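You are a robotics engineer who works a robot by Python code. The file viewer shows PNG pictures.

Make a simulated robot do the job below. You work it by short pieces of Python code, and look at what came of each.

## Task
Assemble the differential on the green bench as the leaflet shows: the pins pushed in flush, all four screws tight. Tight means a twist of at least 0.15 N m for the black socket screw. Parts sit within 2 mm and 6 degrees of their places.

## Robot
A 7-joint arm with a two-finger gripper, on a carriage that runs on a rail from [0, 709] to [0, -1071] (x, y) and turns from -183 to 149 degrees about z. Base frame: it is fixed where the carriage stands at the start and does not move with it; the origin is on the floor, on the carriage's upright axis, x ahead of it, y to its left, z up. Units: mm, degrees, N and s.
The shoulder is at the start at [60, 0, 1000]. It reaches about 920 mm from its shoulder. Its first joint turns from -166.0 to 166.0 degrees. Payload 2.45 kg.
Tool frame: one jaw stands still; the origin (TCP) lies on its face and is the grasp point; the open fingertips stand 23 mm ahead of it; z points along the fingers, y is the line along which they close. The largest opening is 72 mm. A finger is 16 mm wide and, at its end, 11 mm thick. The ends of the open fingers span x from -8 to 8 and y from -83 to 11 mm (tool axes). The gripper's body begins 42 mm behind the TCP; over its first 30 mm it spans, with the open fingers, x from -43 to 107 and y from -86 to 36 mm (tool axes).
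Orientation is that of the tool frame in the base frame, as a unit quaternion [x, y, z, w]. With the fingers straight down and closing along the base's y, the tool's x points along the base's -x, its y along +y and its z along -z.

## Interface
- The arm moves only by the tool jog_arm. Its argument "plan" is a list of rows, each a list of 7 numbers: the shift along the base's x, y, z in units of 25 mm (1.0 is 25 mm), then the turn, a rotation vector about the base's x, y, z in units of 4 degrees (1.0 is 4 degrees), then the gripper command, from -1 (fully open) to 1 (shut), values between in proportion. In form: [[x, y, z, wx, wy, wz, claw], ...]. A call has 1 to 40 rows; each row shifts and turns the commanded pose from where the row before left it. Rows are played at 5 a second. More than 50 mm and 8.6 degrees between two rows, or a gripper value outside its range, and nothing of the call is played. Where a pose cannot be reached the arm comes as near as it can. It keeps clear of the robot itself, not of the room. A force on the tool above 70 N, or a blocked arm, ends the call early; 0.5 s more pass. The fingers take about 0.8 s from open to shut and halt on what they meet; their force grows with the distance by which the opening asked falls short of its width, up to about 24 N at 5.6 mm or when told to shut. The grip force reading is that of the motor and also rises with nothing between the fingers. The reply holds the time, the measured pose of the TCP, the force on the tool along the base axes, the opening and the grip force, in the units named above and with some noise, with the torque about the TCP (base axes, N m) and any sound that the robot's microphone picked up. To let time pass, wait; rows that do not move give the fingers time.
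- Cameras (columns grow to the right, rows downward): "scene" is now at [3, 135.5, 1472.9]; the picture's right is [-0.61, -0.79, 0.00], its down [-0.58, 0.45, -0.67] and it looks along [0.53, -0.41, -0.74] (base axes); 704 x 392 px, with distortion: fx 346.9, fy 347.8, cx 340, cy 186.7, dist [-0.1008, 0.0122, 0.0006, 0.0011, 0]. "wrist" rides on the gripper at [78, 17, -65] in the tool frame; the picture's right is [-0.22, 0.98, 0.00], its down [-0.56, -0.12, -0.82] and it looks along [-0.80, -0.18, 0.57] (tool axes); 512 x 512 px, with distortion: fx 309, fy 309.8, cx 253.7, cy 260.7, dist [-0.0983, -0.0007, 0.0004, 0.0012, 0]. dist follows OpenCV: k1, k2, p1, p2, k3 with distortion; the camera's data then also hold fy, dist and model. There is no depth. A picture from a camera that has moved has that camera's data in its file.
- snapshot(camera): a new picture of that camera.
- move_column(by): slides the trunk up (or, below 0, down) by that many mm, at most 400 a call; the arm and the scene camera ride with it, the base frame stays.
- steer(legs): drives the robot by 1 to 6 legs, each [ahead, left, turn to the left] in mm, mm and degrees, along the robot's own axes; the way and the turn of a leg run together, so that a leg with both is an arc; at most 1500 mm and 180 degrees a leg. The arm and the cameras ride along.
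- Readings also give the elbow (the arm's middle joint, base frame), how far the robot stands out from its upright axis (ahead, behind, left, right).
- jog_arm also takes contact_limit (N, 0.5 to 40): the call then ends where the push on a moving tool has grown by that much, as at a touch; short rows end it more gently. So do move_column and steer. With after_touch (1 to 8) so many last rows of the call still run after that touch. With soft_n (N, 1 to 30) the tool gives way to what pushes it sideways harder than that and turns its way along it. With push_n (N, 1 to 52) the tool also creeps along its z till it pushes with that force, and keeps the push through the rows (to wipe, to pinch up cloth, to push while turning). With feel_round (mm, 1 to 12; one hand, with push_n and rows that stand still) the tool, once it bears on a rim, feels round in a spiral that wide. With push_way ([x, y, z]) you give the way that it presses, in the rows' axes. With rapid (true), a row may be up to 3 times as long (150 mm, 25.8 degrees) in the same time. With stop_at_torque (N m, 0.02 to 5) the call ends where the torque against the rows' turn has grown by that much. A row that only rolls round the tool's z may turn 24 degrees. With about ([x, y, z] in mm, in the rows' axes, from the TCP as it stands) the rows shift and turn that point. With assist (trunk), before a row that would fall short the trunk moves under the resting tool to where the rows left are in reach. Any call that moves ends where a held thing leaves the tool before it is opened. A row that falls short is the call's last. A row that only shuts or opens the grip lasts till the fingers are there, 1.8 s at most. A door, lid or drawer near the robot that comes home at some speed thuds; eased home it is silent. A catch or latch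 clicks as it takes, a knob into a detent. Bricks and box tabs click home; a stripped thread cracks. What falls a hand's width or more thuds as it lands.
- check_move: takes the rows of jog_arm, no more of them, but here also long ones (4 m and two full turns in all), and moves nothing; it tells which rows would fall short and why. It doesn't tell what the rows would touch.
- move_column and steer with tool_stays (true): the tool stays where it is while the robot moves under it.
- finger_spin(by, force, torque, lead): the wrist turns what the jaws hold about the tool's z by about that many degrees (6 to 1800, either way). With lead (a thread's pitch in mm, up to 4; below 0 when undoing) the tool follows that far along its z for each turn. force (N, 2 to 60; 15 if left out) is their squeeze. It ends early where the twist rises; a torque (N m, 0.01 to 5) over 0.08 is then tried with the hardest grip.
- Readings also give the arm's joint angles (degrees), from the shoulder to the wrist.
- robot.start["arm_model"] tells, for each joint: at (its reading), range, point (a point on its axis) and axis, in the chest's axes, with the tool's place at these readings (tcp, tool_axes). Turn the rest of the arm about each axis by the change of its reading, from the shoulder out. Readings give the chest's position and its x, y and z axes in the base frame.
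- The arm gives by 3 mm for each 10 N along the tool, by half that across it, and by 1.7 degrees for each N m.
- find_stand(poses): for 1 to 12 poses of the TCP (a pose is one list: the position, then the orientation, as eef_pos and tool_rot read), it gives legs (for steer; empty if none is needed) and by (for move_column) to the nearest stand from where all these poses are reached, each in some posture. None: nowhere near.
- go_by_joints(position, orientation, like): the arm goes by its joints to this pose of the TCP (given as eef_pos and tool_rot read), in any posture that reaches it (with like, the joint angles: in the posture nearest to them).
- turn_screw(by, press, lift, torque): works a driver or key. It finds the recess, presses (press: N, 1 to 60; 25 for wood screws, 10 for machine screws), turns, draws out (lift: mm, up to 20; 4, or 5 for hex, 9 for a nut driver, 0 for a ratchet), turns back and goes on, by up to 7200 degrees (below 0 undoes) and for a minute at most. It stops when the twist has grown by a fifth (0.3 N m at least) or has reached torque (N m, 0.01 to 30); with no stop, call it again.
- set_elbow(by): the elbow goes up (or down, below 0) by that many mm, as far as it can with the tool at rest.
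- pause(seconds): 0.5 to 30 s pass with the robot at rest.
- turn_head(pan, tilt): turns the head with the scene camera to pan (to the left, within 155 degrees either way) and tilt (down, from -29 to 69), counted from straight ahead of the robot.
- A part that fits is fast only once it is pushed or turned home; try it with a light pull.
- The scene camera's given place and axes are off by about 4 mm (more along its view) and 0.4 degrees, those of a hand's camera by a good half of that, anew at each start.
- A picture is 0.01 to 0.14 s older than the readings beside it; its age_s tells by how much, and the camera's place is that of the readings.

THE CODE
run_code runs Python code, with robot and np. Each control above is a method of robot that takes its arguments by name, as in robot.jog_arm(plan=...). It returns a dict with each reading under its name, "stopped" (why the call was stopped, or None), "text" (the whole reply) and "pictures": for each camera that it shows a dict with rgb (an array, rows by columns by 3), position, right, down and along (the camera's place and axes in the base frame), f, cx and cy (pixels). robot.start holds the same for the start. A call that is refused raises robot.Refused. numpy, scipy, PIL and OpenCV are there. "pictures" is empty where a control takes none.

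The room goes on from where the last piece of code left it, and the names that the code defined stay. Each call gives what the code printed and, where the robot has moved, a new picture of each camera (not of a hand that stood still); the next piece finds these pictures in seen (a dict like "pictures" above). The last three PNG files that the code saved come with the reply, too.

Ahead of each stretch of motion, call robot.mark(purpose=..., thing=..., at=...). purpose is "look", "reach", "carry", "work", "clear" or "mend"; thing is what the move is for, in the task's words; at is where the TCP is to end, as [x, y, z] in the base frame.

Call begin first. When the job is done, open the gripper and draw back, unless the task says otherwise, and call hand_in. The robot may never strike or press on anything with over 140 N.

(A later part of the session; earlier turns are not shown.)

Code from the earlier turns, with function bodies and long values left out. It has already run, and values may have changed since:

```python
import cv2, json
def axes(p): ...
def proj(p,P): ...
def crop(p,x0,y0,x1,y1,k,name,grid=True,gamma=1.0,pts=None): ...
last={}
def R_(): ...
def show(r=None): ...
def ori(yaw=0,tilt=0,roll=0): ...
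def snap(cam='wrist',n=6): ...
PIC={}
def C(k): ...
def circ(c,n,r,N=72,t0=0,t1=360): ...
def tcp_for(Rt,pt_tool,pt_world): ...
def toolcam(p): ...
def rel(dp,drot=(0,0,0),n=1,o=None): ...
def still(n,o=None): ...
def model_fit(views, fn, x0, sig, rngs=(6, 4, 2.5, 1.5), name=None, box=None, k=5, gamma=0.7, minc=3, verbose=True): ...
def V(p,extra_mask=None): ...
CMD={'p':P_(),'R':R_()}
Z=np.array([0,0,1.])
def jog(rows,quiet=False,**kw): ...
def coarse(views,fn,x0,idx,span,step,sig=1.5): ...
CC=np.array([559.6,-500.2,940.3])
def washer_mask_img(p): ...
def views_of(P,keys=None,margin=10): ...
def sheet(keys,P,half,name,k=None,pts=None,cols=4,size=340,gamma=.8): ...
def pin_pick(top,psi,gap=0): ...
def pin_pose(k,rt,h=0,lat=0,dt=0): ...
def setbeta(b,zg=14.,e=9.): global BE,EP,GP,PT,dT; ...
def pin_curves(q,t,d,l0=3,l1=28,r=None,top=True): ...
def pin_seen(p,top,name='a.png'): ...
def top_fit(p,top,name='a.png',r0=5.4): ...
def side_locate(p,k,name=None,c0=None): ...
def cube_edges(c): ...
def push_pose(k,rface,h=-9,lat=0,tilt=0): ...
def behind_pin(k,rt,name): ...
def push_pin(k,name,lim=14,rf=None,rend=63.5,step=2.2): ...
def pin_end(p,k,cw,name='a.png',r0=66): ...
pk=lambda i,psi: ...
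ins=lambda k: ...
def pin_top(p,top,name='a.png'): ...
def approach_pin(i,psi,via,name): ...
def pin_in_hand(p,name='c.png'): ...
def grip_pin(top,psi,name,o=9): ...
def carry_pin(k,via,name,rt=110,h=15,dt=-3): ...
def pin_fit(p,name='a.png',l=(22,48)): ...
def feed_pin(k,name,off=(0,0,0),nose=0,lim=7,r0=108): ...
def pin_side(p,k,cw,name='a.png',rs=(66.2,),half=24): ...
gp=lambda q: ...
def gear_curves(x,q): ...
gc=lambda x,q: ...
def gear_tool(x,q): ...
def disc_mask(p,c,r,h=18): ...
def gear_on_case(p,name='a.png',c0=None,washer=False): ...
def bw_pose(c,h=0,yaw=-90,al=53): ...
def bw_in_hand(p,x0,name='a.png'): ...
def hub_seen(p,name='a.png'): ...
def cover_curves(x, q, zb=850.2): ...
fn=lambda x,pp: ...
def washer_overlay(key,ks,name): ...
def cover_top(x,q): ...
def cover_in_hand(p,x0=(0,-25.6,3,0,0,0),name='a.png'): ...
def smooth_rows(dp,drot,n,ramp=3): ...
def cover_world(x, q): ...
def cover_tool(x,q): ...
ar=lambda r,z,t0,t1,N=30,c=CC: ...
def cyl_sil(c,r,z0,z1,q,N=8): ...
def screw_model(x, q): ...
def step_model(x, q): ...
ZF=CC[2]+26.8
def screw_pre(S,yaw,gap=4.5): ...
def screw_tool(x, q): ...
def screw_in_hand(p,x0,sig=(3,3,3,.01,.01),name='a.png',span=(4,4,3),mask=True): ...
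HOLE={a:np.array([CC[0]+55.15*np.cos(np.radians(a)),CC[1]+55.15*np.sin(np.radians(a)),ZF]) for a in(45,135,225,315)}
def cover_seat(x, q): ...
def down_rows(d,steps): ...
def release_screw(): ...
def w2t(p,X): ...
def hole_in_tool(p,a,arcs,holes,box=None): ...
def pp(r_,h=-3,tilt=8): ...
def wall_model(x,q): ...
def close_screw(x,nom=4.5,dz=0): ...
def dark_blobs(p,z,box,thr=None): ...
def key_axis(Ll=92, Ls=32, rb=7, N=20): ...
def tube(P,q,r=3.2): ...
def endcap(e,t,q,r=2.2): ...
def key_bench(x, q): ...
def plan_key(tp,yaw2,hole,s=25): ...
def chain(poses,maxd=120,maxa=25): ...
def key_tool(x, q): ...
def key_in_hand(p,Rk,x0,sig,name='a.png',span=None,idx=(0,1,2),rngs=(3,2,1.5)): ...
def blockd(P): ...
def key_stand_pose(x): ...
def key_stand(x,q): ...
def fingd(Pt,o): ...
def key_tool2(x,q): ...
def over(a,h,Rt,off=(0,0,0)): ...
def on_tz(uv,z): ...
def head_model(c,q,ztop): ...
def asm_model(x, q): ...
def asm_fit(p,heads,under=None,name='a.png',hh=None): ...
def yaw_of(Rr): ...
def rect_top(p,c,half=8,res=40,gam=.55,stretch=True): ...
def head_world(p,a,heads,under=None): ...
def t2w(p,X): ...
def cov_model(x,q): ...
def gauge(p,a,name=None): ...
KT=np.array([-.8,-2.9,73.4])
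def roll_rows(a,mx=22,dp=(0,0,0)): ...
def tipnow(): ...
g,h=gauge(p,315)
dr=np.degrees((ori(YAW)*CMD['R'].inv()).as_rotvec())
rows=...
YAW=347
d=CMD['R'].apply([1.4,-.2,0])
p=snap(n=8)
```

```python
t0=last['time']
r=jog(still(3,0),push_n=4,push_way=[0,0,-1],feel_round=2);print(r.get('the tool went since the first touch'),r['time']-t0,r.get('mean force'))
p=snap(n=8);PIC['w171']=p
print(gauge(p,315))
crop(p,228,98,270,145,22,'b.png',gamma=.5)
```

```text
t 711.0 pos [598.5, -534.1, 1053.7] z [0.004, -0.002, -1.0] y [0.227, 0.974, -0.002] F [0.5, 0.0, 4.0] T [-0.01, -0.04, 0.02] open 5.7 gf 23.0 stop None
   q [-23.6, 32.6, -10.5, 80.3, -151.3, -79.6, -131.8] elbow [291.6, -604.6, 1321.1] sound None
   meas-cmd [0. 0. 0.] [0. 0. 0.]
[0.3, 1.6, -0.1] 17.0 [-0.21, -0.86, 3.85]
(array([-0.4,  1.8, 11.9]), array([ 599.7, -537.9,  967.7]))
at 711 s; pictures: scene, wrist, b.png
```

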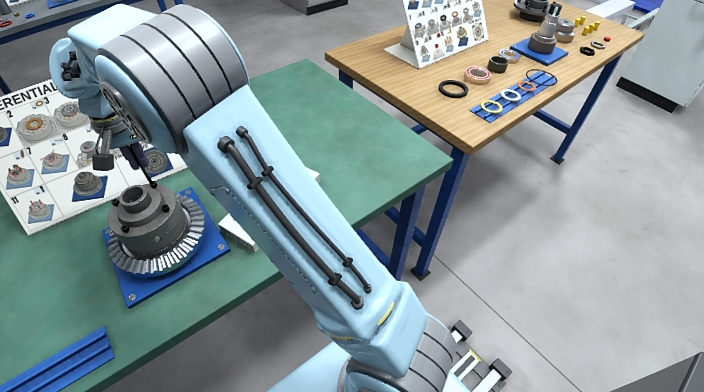

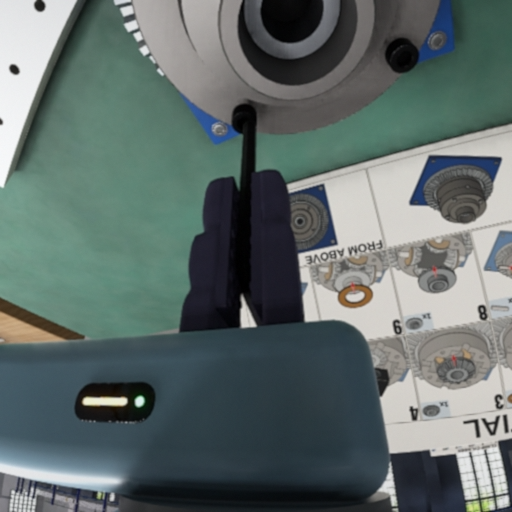

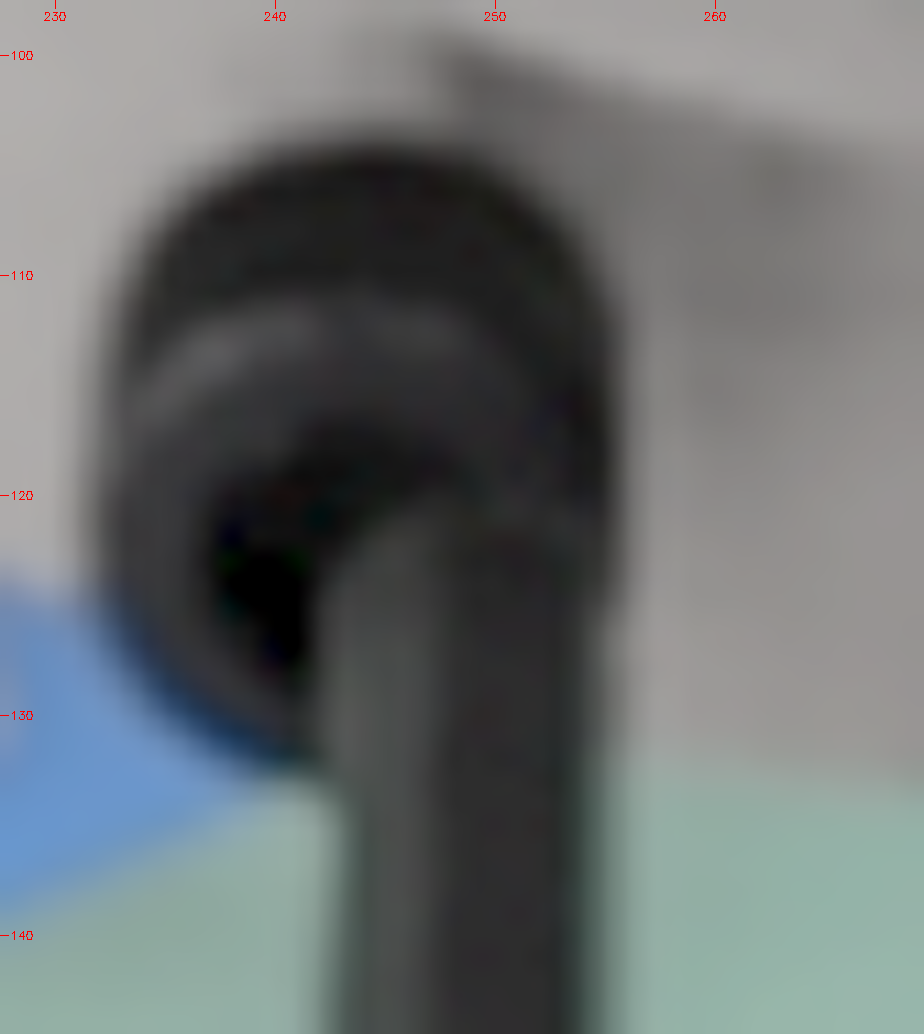

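```python
def head_tool(x,q):
    # top centre of the screw head in the tool frame; axis along world up
    up=q['up'];c=np.array(x[:3]);v=q['position']-c;v-=up*(v@up);d=np.linalg.norm(v);e1=v/d;e2=np.cross(up,e1)
    pt=lambda r,t,h:c+r*(e1*np.cos(np.radians(t))+e2*np.sin(np.radians(t)))-up*h
    b=np.degrees(np.arccos(6.25/d));cs=[]
    for s in(-1,1):
        cs.append((np.array([pt(6.25,s*b,h) for h in np.linspace(1,7,5)]),0))
        cs.append((np.array([pt(5.9,s*t,0) for t in np.linspace(100,128,4)]),0))
    cs.append((np.array([pt(6.25,t,8) for t in np.linspace(-78,78,14)]),0));return cs
def head_in_tool(p,z,x0=(-1,-3),name='b.png'):
    q=toolcam(p);q['mask']=None;q['up']=p['R'].inv().apply(Z)
    x=coarse([q],head_tool,[x0[0],x0[1],z],[0,1],(5,5),.25,sig=1.)
    x=model_fit([q],head_tool,x,[3,3,.01],rngs=(2,1.5),name=None,verbose=False)
    if name:
        pts=np.vstack([proj(q,c) for c,_ in head_tool(x,q)]+[proj(q,hexpts(KT))]);crop(q,226,90,272,142,20,name,gamma=.5,pts=pts)
    return x
def hexpts(t): 
    c=[np.array(t)+3.4*np.array([np.cos(a),np.sin(a),0]) for a in np.radians([-120,-60,0,60,120])]
    return np.vstack([np.linspace(c[i],c[i+1],4) for i in range(4)])
KT=np.array([-3.5,-2.9,73.35])
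hc=head_in_tool(p,73.4);print(hc,hc-KT)
KT=np.array([-.8,-2.9,73.35]);print(head_in_tool(PIC['w170'],73.4,name='a.png'),head_in_tool(PIC['w167'],68.9,name=None))
KT=np.array([-3.5,-2.9,73.35])
```

```text
[-1.3 -5.3 73.4] [ 2.2 -2.4  0. ]
[-1.2 -3.9 73.4] [-0.9 -2.5 68.9]
at 711 s; pictures: b.png, a.png
```

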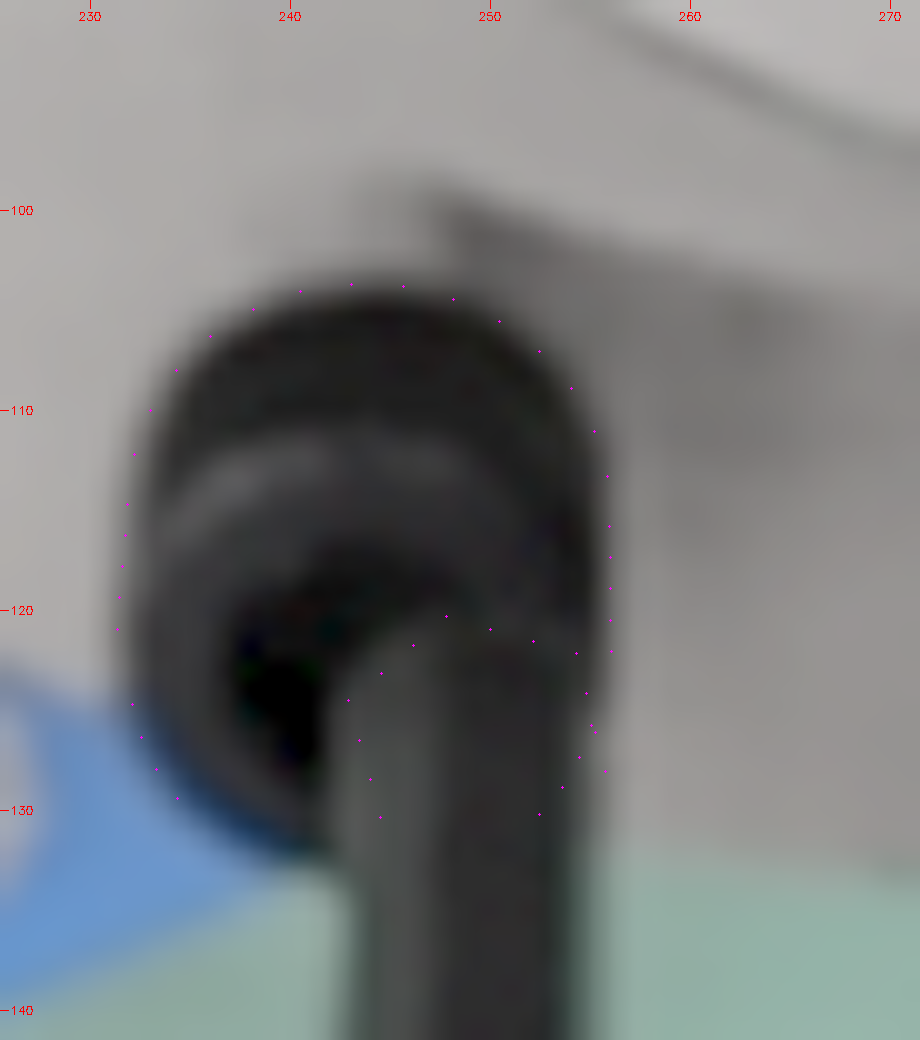

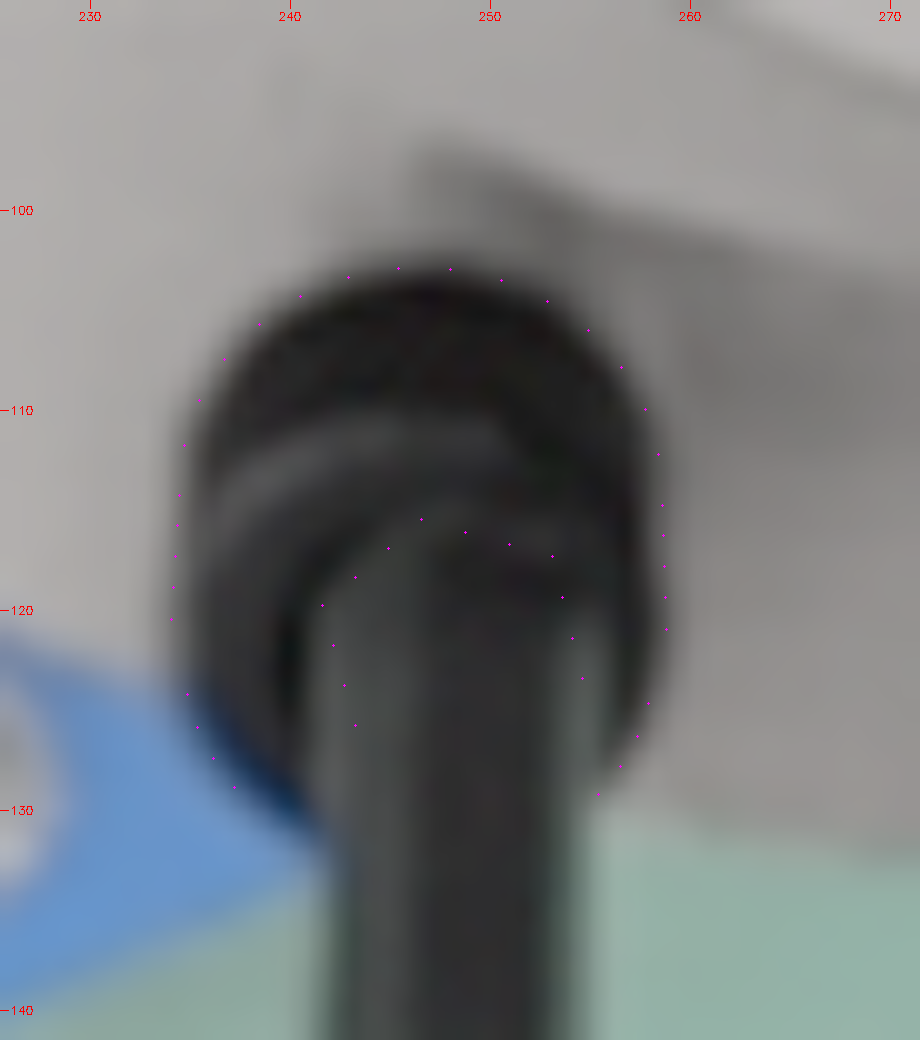

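```python
def set_on(dt,lift=2.5,down=7.5,lim=3):
    d=CMD['R'].apply([dt[0],dt[1],0])
    rows=rel((0,0,lift),o=0)+rel(d,o=0)+rel((0,0,-down),n=int(down/1.5),o=0)
    return jog(rows,contact_limit=lim,quiet=True)
def look(name,z=None,a=315):
    p=snap(n=8);PIC[name]=p;g,h=gauge(p,a)
    hc=head_in_tool(p,KT[2]+(g[2]-HT[a]),x0=KT[:2]);print('t',last['time'],'F',last['ft_force'],last['stopped'],'\n tip',np.round(g,2),'head-tip',np.round(hc-KT,2));return p,g,hc-KT
HT={315:12.0,45:13.2,135:13.2,225:13.2}
robot.mark(purpose='mend',thing='black socket screw',at=(CMD['p']+CMD['R'].apply([2.2,-2.4,0])).tolist())
r=set_on((2.2,-2.4),lift=3)
p,g,o=look('w172')
```

```text
t 712.6 F [-0.5, -0.8, -0.2] stopped in row 5: the force on the tool changed by as much as was asked; the commanded pose now lies on the row's line, as far along as the tool got 
 tip [-0.6 -0.2 11.9] head-tip [-0.1 -0.4 -0.1]
at 713 s; pictures: scene, wrist, b.png
```

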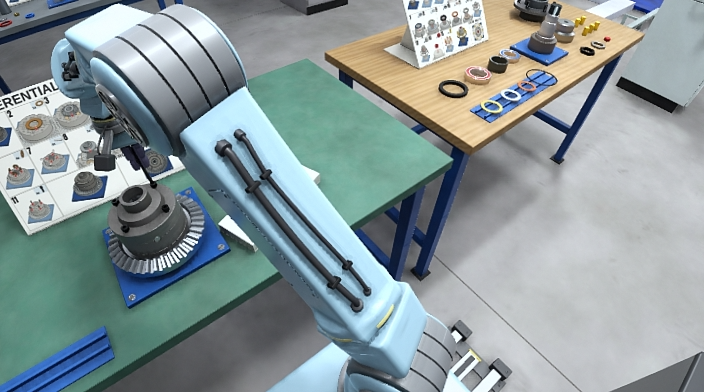

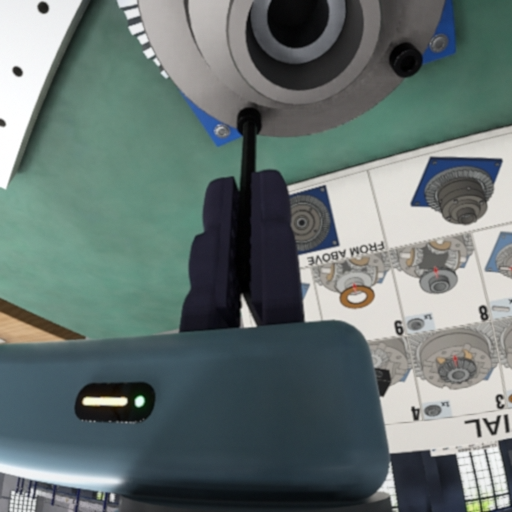

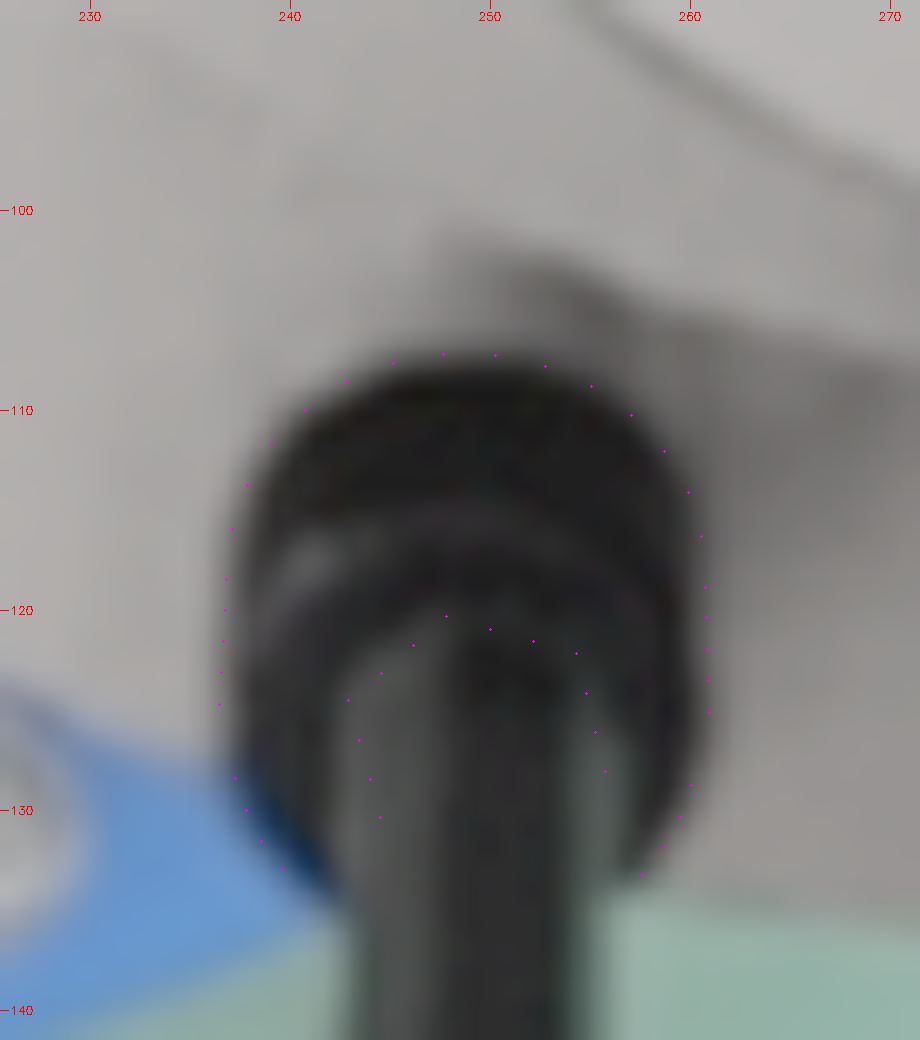

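```python
KT=np.array([-3.5,-3.05,73.35])
robot.mark(purpose='work',thing='black socket screw',at=(CMD['p']+[0,0,-4.5]).tolist())
r=jog(still(1,0)+rel((0,0,0),(0,0,-70),n=8,o=0)+still(1,0),about=CMD['R'].apply(KT).tolist(),push_n=5,push_way=[0,0,-1],quiet=True);YAW-=70
p,g,o=look('w173')
```

```text
t 715.0 F [0.1, -1.6, -0.3] None 
 tip [-0.8 -0.7  9.6] head-tip [-0.1  0.3 -2.4]
at 715 s; pictures: scene, wrist, b.png
```

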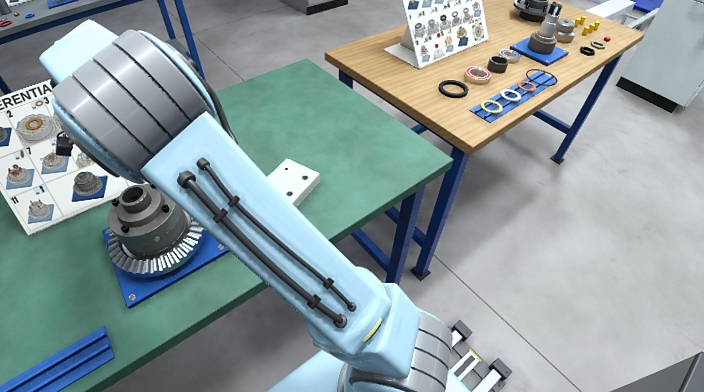

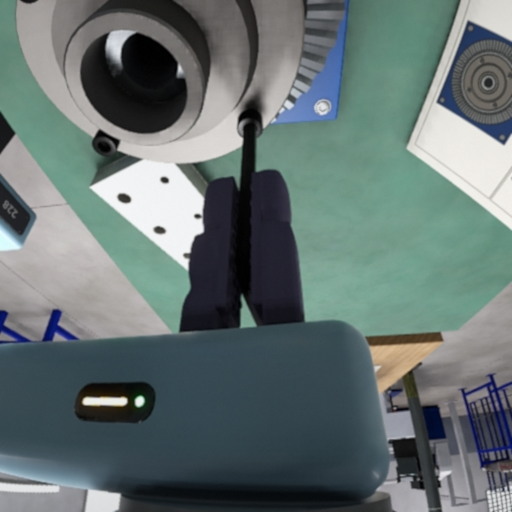

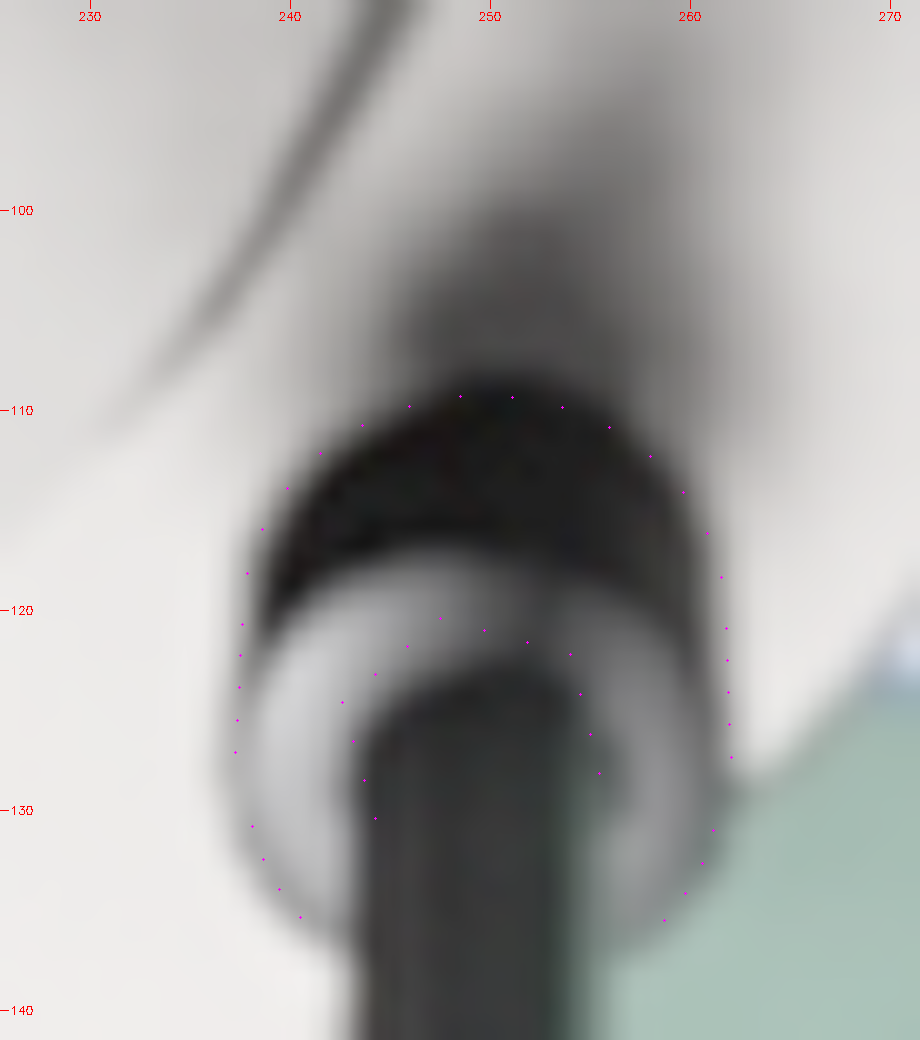

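```python
d=CMD['R'].apply([-2.6,0,0]);KT=np.array([-1.2,-3.05,73.35])
rows=still(2,0)+rel(d,n=2,o=0)+roll_rows(-(YAW-47))
robot.mark(purpose='work',thing='black socket screw',at=(CMD['p']+[0,0,-3]).tolist())
r=jog(rows,about=CMD['R'].apply([-.9,-3.05,71]).tolist(),push_n=5,push_way=[0,0,-1],stop_at_torque=.15,quiet=True);YAW=47
show(r);print(yaw_of(R_()))
p=snap(n=8);PIC['w174']=p;g,h=gauge(p,315);print(g,head_in_tool(p,73.35-4.5))
```

```text
t 719.7 pos [596.5, -539.1, 1047.6] z [0.004, -0.0, -1.0] y [-0.733, 0.68, -0.003] F [-0.1, -0.8, 2.7] T [-0.03, -0.03, -0.01] open 5.7 gf 23.2 stop None
   q [-51.2, 45.8, -63.6, 82.1, -111.3, -92.0, 146.0] elbow [276.5, -485.7, 1274.0] sound None
47.13386079277856
[-0.7 -1.5  6.5] [-1.9 -2.7 68.8]
at 720 s; pictures: scene, wrist, b.png
```

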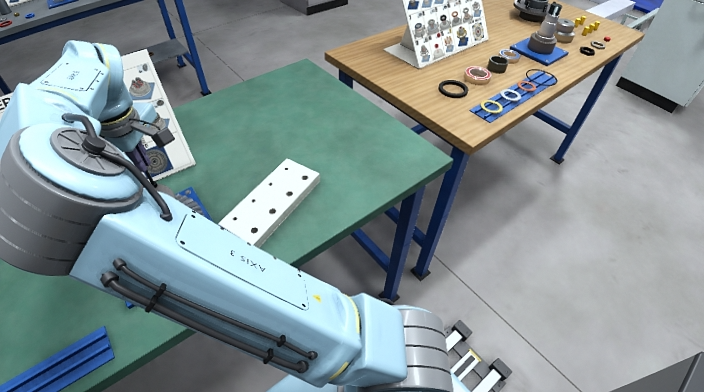

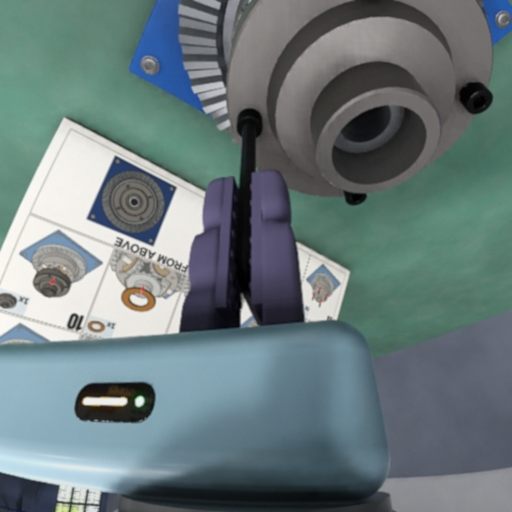

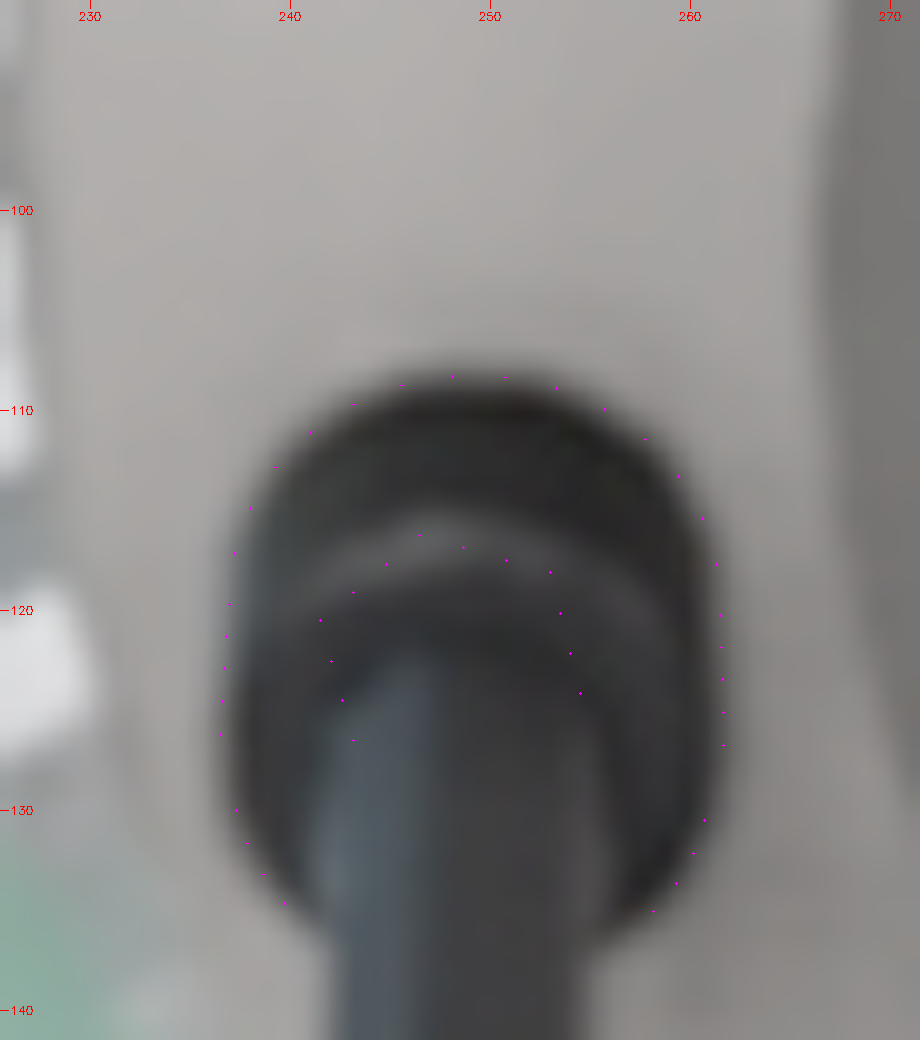

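```python
DEP=4.4
def tip_x(p):
    # the key's end in the hand picture, when it hangs free
    q=toolcam(p);img=p['rgb'].astype(np.float32).mean(2);best=[]
    for x_ in np.arange(KT[0]-3.5,KT[0]+3.5,.1):
        P=hexpts([x_,KT[1],KT[2]])[4:12];u=proj(q,P);s=0
        f=lambda dv:cv2.remap(img,(u[:,0]).astype(np.float32)[None],(u[:,1]+dv).astype(np.float32)[None],cv2.INTER_CUBIC)[0]
        best.append((np.abs(f(.8)-f(-.8)).mean(),x_))
    return best
def wind_back(a,to,name,h=2.0):
    global YAW
    F=max(last['ft_force'][2],0);up=DEP+h+.3*F
    robot.mark(purpose='work',thing='hex key',at=(CMD['p']+[0,0,up]).tolist())
    dr=np.degrees((ori(yaw_of(CMD['R']))*CMD['R'].inv()).as_rotvec())
    jog(rel((0,0,up*.55),o=0)+rel((0,0,up*.45),o=0)+still(1,0)+roll_rows(to-YAW,23),about=CMD['R'].apply(KT).tolist(),quiet=True);YAW=to
    return look(name,a=a)
KT=np.array([-2.1,-3.0,73.35]);HT[315]=6.5+DEP
p,g,o=wind_back(315,352,'w175');show(last)
```

```text
t 723.9 F [0.0, -0.1, -0.4] None 
 tip [ 0.6 -0.8 11.7] head-tip [ 1.1 -0.   0.8]
t 723.9 pos [598.5, -535.8, 1051.9] z [0.002, -0.004, -1.0] y [0.14, 0.99, -0.004] F [0.0, -0.1, -0.4] T [-0.02, 0.0, 0.0] open 5.7 gf 23.3 stop None
   q [-23.7, 32.6, -10.9, 80.5, -151.3, -79.7, -137.2] elbow [290.1, -607.3, 1323.3] sound None
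at 724 s; pictures: scene, wrist, b.png
```

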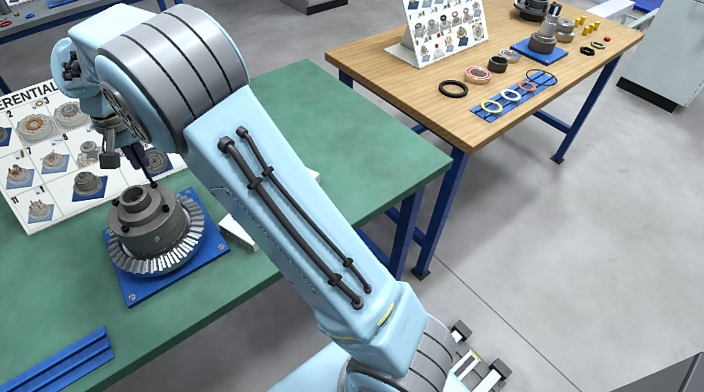

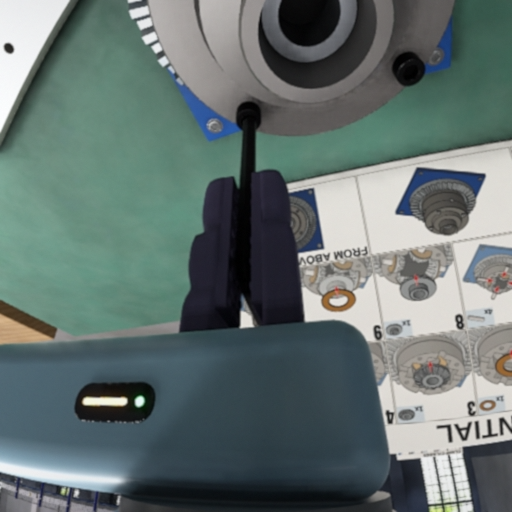

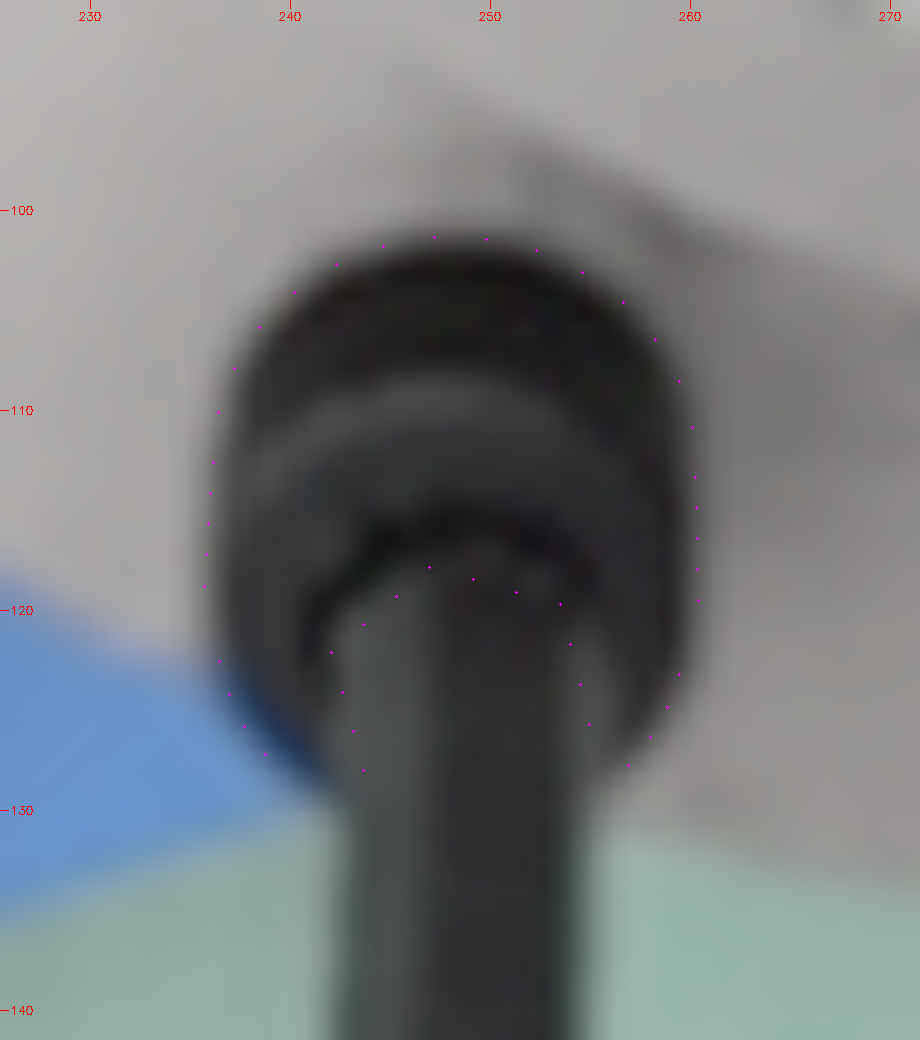

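```python
KT=np.array([-1.85,-3.0,73.35])
def set_on(dt,lift=0,down=7.5,lim=3):
    d=CMD['R'].apply([dt[0],dt[1],0])
    rows=(rel((0,0,lift),o=0) if lift else [])+rel(d,o=0)+rel((0,0,-down),n=int(down/1.5),o=0)
    robot.mark(purpose='work',thing='hex key',at=(CMD['p']+d+[0,0,lift-down]).tolist())
    return jog(rows,contact_limit=lim,quiet=True)
r=set_on((.8,0));p,g,o=look('w176')
```

```text
t 725.2 F [0.2, -0.3, 0.6] stopped in row 4: the force on the tool changed by as much as was asked; the commanded pose now lies on the row's line, as far along as the tool got 
 tip [-0.8 -0.  10.7] head-tip [-0.3 -0.5 -0.2]
at 725 s; pictures: scene, wrist, b.png
```

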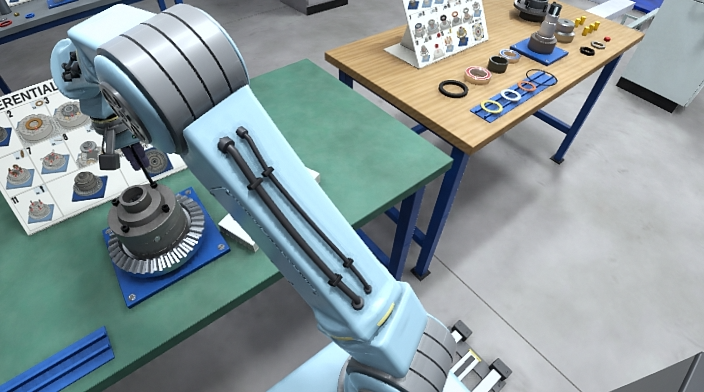

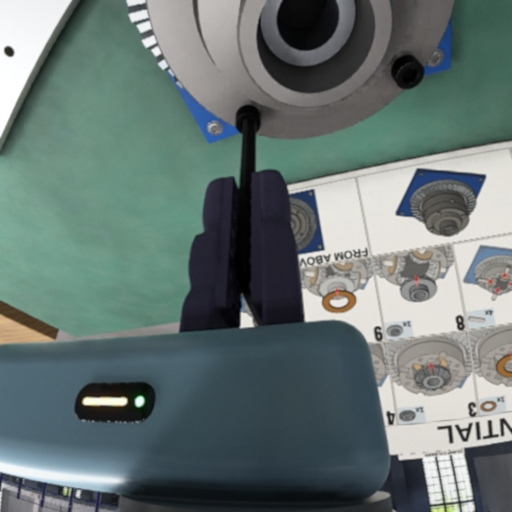

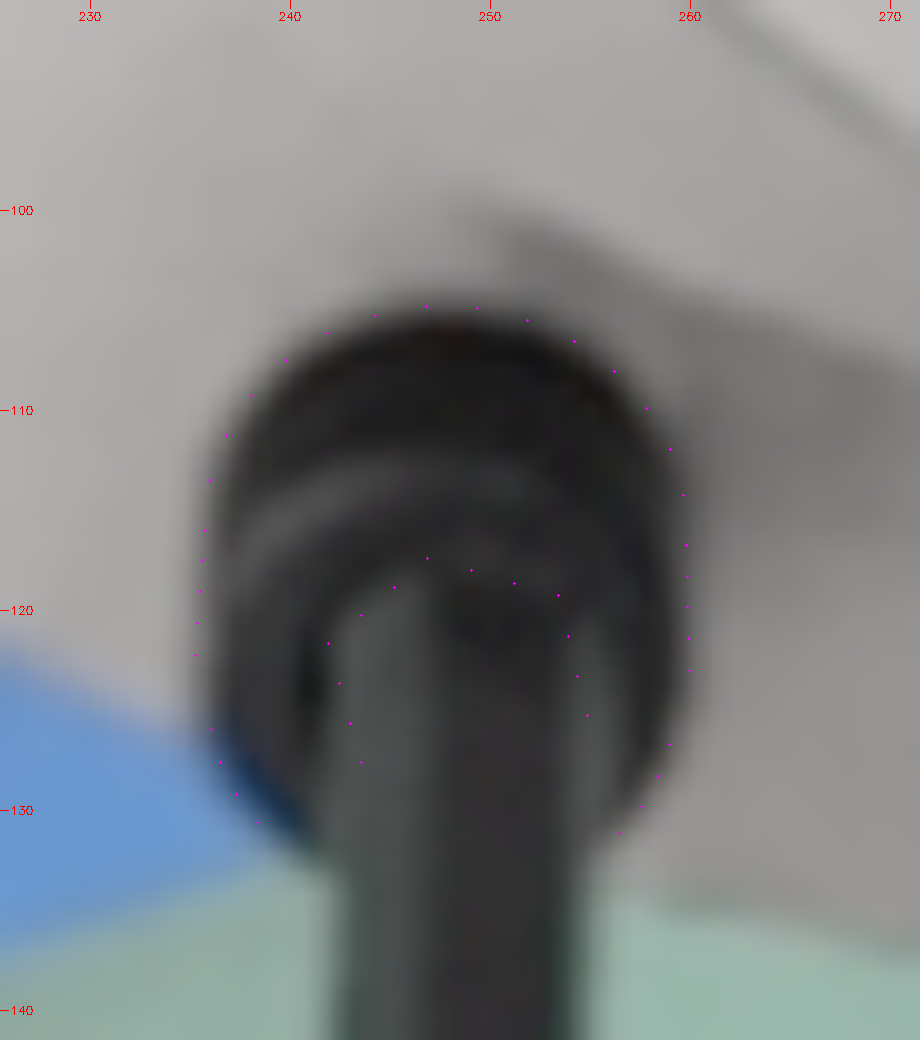

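```python
def stroke(a,to,dt,name,slow=63,tq=.15,push=5):
    global YAW
    d=CMD['R'].apply([dt[0],dt[1],0]);tot=YAW-to
    rows=rel(d,o=0)+(rel((0,0,0),(0,0,-slow),n=int(round(slow/9)),o=0) if slow else [])
    rest=tot-slow;n=int(np.ceil((rest-22)/22));rows+=rel((0,0,0),(0,0,-14),o=0)+rel((0,0,0),(0,0,-(rest-22)),n=n,o=0)+rel((0,0,0),(0,0,-8),o=0)
    robot.mark(purpose='work',thing='black socket screw',at=(CMD['p']+[0,0,-5]).tolist())
    r=jog(rows,about=CMD['R'].apply(KT).tolist(),push_n=push,push_way=[0,0,-1],stop_at_torque=tq,quiet=True)
    ym=yaw_of(R_());YAW=to if not r['stopped'] else to+(ym-to+5)%360-5
    p=snap(n=8);PIC[name]=p;g,h=gauge(p,a);hc=head_in_tool(p,KT[2]-DEP,x0=KT[:2])
    print('t',last['time'],'F',last['ft_force'],'T',last['torque'],'open',last['opening'],last['stopped'],last.get('sound'),'yaw',round(YAW,1),'\n tip',np.round(g,2),'head',np.round(hc,2),'q',last['joint angles']);return p,g,hc
p,g,hc=stroke(315,62,(-.3,-.6),'w177')
```

```text
t 730.5 F [2.0, -0.1, 2.9] T [-0.03, -0.15, -0.02] open 5.7 None None yaw 62 
 tip [-0.3 -0.5  5.5] head [-1.6 -2.9 69. ] q [-51.1, 45.0, -62.3, 82.7, -113.1, -90.2, 131.3]
at 730 s; pictures: scene, wrist, b.png
```

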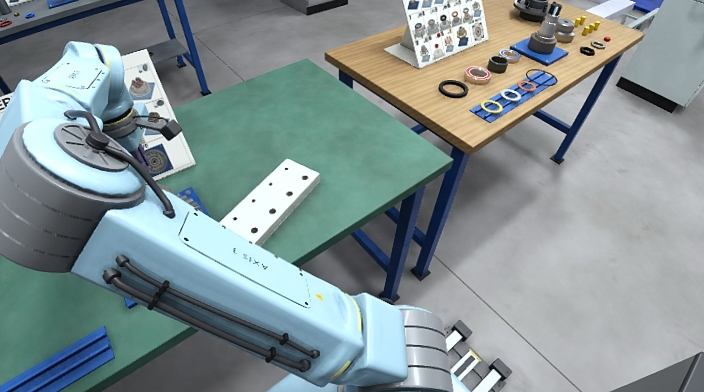

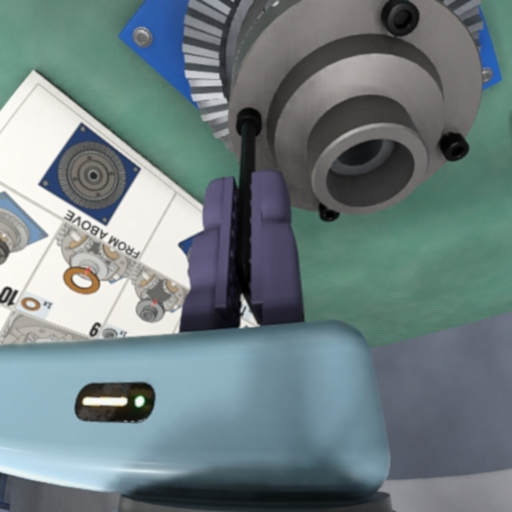

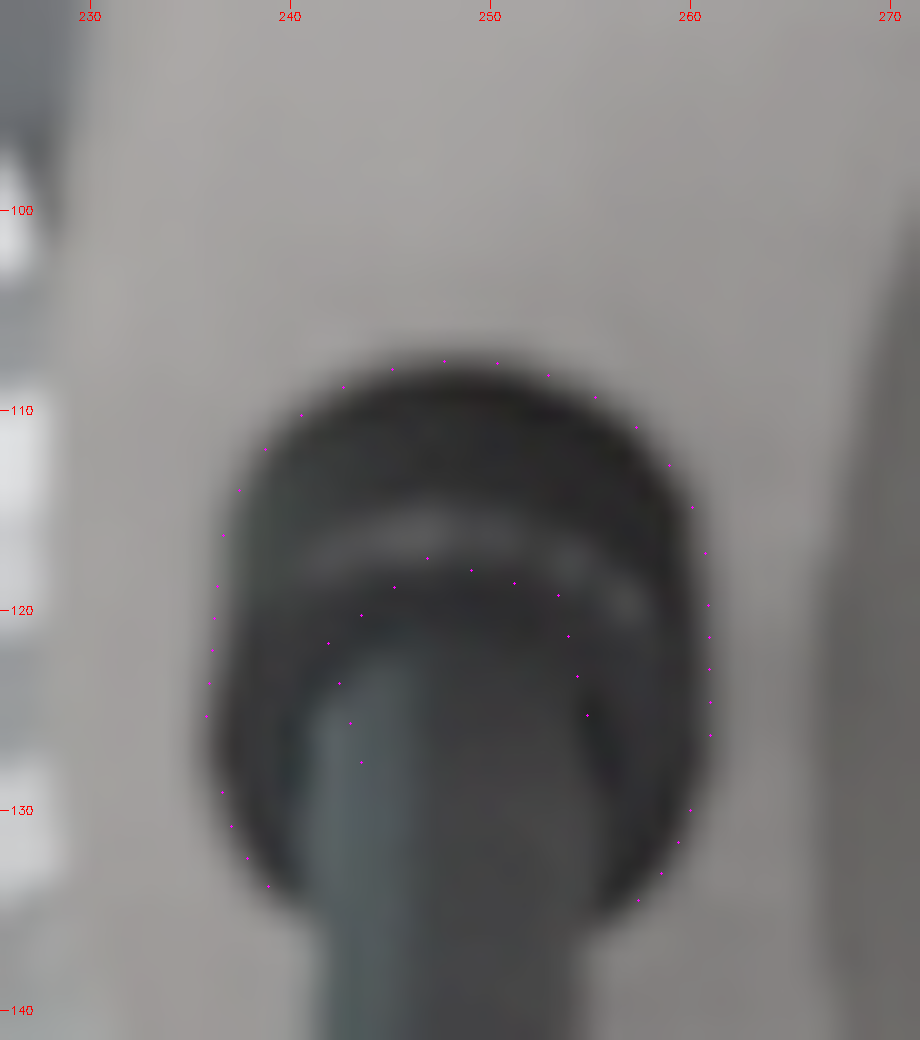

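```python
DEP=4.3
def centre(a,name):
    p,g,o=LK
    for i in range(3):
        r=set_on(o[:2],lift=2.2 if i else 0,down=7.5+max(0,round((o[2]-1.5)/1.5))*1.5 if not i else 7.5)
        p,g,o=look(name,a=a)
        if o[2]<-1.2 or np.hypot(*o[:2])<.75: return p,g,o,True
    return p,g,o,False
def cycle(a,n,to=62,**kw):
    global LK
    LK=wind_back(a,YAW+305,f'w{n}a',h=2.8)
    p,g,o,ok=centre(a,f'w{n}b')
    if not ok: print('not centred');return None
    ins=o[2]<-1.2
    p,g,hc=stroke(a,to,(0,0) if ins else o[:2],f'w{n}c',slow=0 if ins else 63,**kw)
    return g,hc
HT[315]=5.5+DEP;KT[0]=-1.75
res=cycle(315,178)
```

```text
t 734.6 F [0.5, -0.4, -0.6] None 
 tip [-0.5 -0.5  9.9] head-tip [-0.2 -0.   0.1]
t 736.4 F [-0.5, 0.1, 0.9] stopped in row 6: the force on the tool changed by as much as was asked; the commanded pose now lies on the row's line, as far along as the tool got 
 tip [-0.1 -0.8  5.1] head-tip [ 0.3  0.3 -4.7]
t 741.4 F [2.0, 0.5, 4.4] T [-0.01, -0.18, 0.05] open 5.7 None None yaw 62 
 tip [-0.2 -0.6  4.6] head [-1.6 -2.9 69. ] q [-50.9, 44.8, -62.1, 83.0, -112.9, -89.8, 130.6]
at 741 s; pictures: scene, wrist, b.png
```

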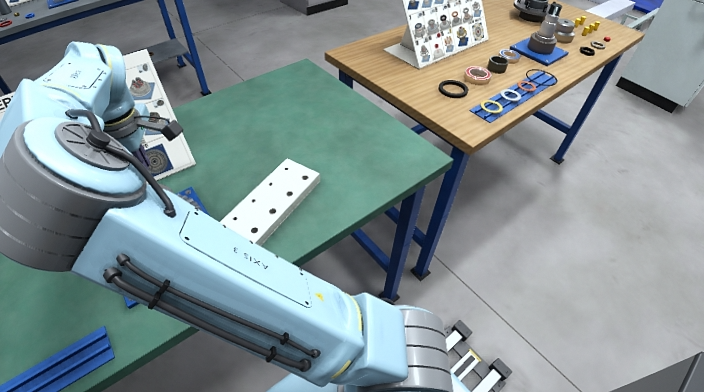

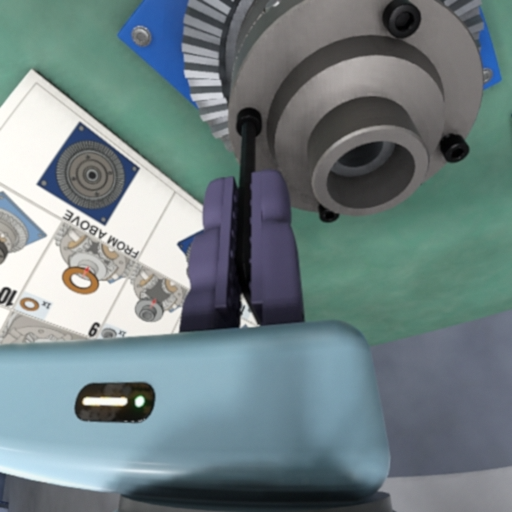

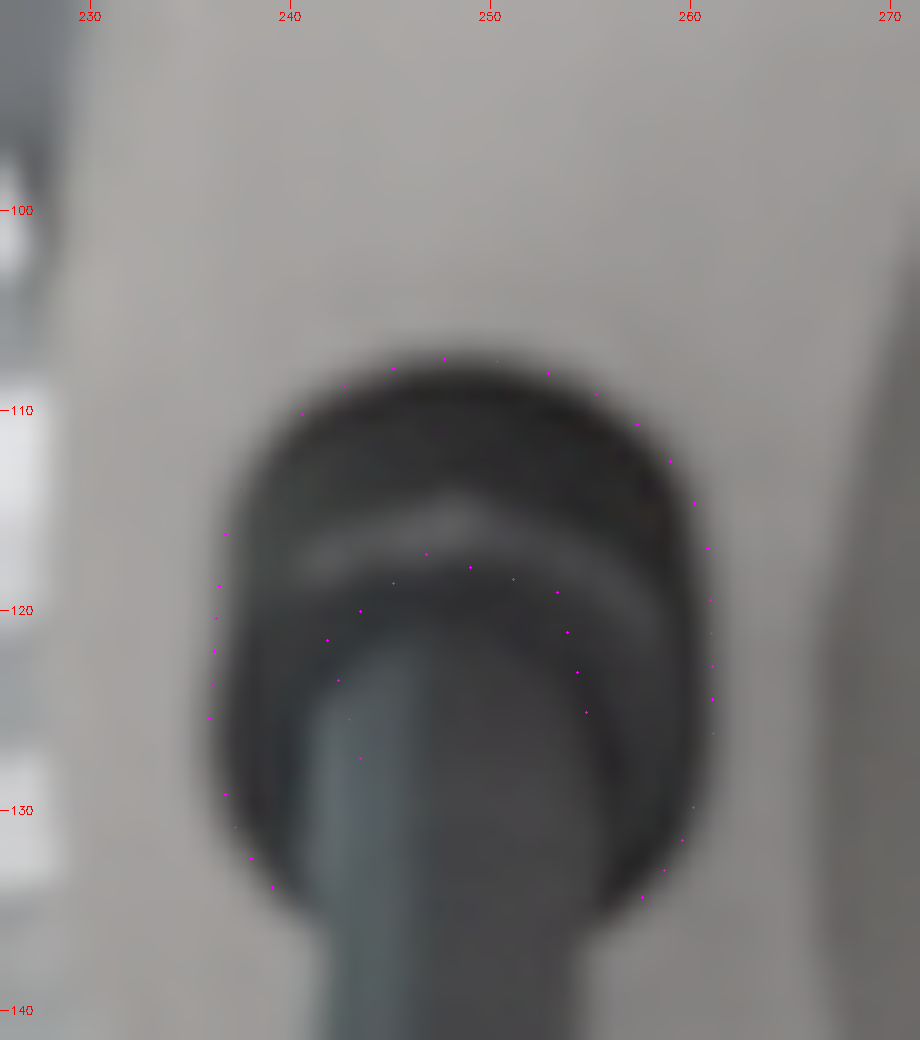

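```python
def stroke(a,to,dt,name,slow=63,tq=.2,push=5,fast=999):
    global YAW
    d=CMD['R'].apply([dt[0],dt[1],0]);tot=YAW-to;steps=[];done=0
    while tot-done>.5:
        s=9 if (done<slow or done>=fast) else (14 if (not steps or steps[-1]<10) else 22)
        if done<fast and done+s>fast+9: s=max(fast-done,9)
        s=min(s,tot-done)
        if tot-done-s<8 and s>12: s=tot-done-8
        steps.append(s);done+=s
    rows=(rel(d,o=0) if np.hypot(*dt)>0 else [])+[rel((0,0,0),(0,0,-s),o=0)[0] for s in steps]
    robot.mark(purpose='work',thing='black socket screw',at=(CMD['p']+[0,0,-1 if slow==0 else -5]).tolist())
    r=jog(rows,about=CMD['R'].apply(KT).tolist(),push_n=push,push_way=[0,0,-1],stop_at_torque=tq,quiet=True)
    ym=yaw_of(R_());YAW=to if not r['stopped'] else to+(ym-to+5)%360-5
    p=snap(n=8);PIC[name]=p;g,h=gauge(p,a);hc=head_in_tool(p,KT[2]-DEP,x0=KT[:2])
    print('t',last['time'],'F',last['ft_force'],'T',last['torque'],'open',last['opening'],last['stopped'],last.get('sound'),'yaw',round(YAW,1),'\n tip',np.round(g,2),'head',np.round(hc,2),'q',last['joint angles']);return p,g,hc
def cycle(a,n,to=62,**kw):
    global LK
    LK=wind_back(a,YAW+305,f'w{n}a',h=4.2)
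    p,g,o,ok=centre(a,f'w{n}b')
    if not ok: print('not centred');return None
    ins=o[2]<-1.2
    p,g,hc=stroke(a,to,(0,0) if ins else o[:2],f'w{n}c',slow=0 if ins else 63,**kw)
    HT[a]=g[2]+DEP if g[2]<HT[a]-2.5 else HT[a]
    return g,hc
DEP=4.4;HT[315]=4.6+DEP
res=cycle(315,179,fast=150);print(last['text'])
```

```text
t 745.6 F [0.0, 0.4, 0.4] None 
 tip [-0.8  0.3 11.2] head-tip [-0.  -0.8  2.2]
t 747.2 F [-0.8, -0.3, -0.3] stopped in row 6: the force on the tool changed by as much as was asked; the commanded pose now lies on the row's line, as far along as the tool got 
 tip [-1.4 -0.6  9. ] head-tip [-0.8 -0.1 -0. ]
t 748.8 F [0.0, -0.1, 3.3] None 
 tip [-0.1 -0.9  4. ] head-tip [ 0.4  0.4 -5. ]
t 753.5 F [0.6, 1.1, 0.7] T [0.03, 0.06, 0.0] open 6.4 stopped in row 18: the torque grew by the amount asked; the commanded pose is now the measured one None yaw 138.4 
 tip [ 0.3 -0.6  3.6] head [-2.4 -2.4 69. ] q [-45.2, 41.2, -51.5, 81.5, -121.2, -87.2, 57.9]
time: 753.5
eef_pos: [598.1, -544.1, 1045.8]
tool_rot: [0.935, -0.355, -0.005, -0.005]
ft_force: [0.6, 1.1, 0.7]
torque: [0.03, 0.06, 0.0]
opening: 6.4
grasp_force: 23.4
joint angles: [-45.2, 41.2, -51.5, 81.5, -121.2, -87.2, 57.9]
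elbow: [283.4, -519.7, 1292.6]
joints allow a turn about the tool's z of: [120.0, -250.0]
trunk travel left (down, up): [-484.0, 106.0]
robot x, y, heading: [-1.7, -700.6, 0.1]
stands out: [671.0, 228.0, 1619.0, 582.0]
chest position: [-1.4, -700.1, 1000.7]
chest axes: [[1.0, 0.0001, 0.0001], [-0.0001, 1.0, -0.0001], [-0.0001, 0.0001, 1.0]]
head pan, tilt: [-37.9, 47.7]
stopped in row 18: the torque grew by the amount asked; the commanded pose is now the measured one
at 753 s; pictures: scene, wrist, b.png
```

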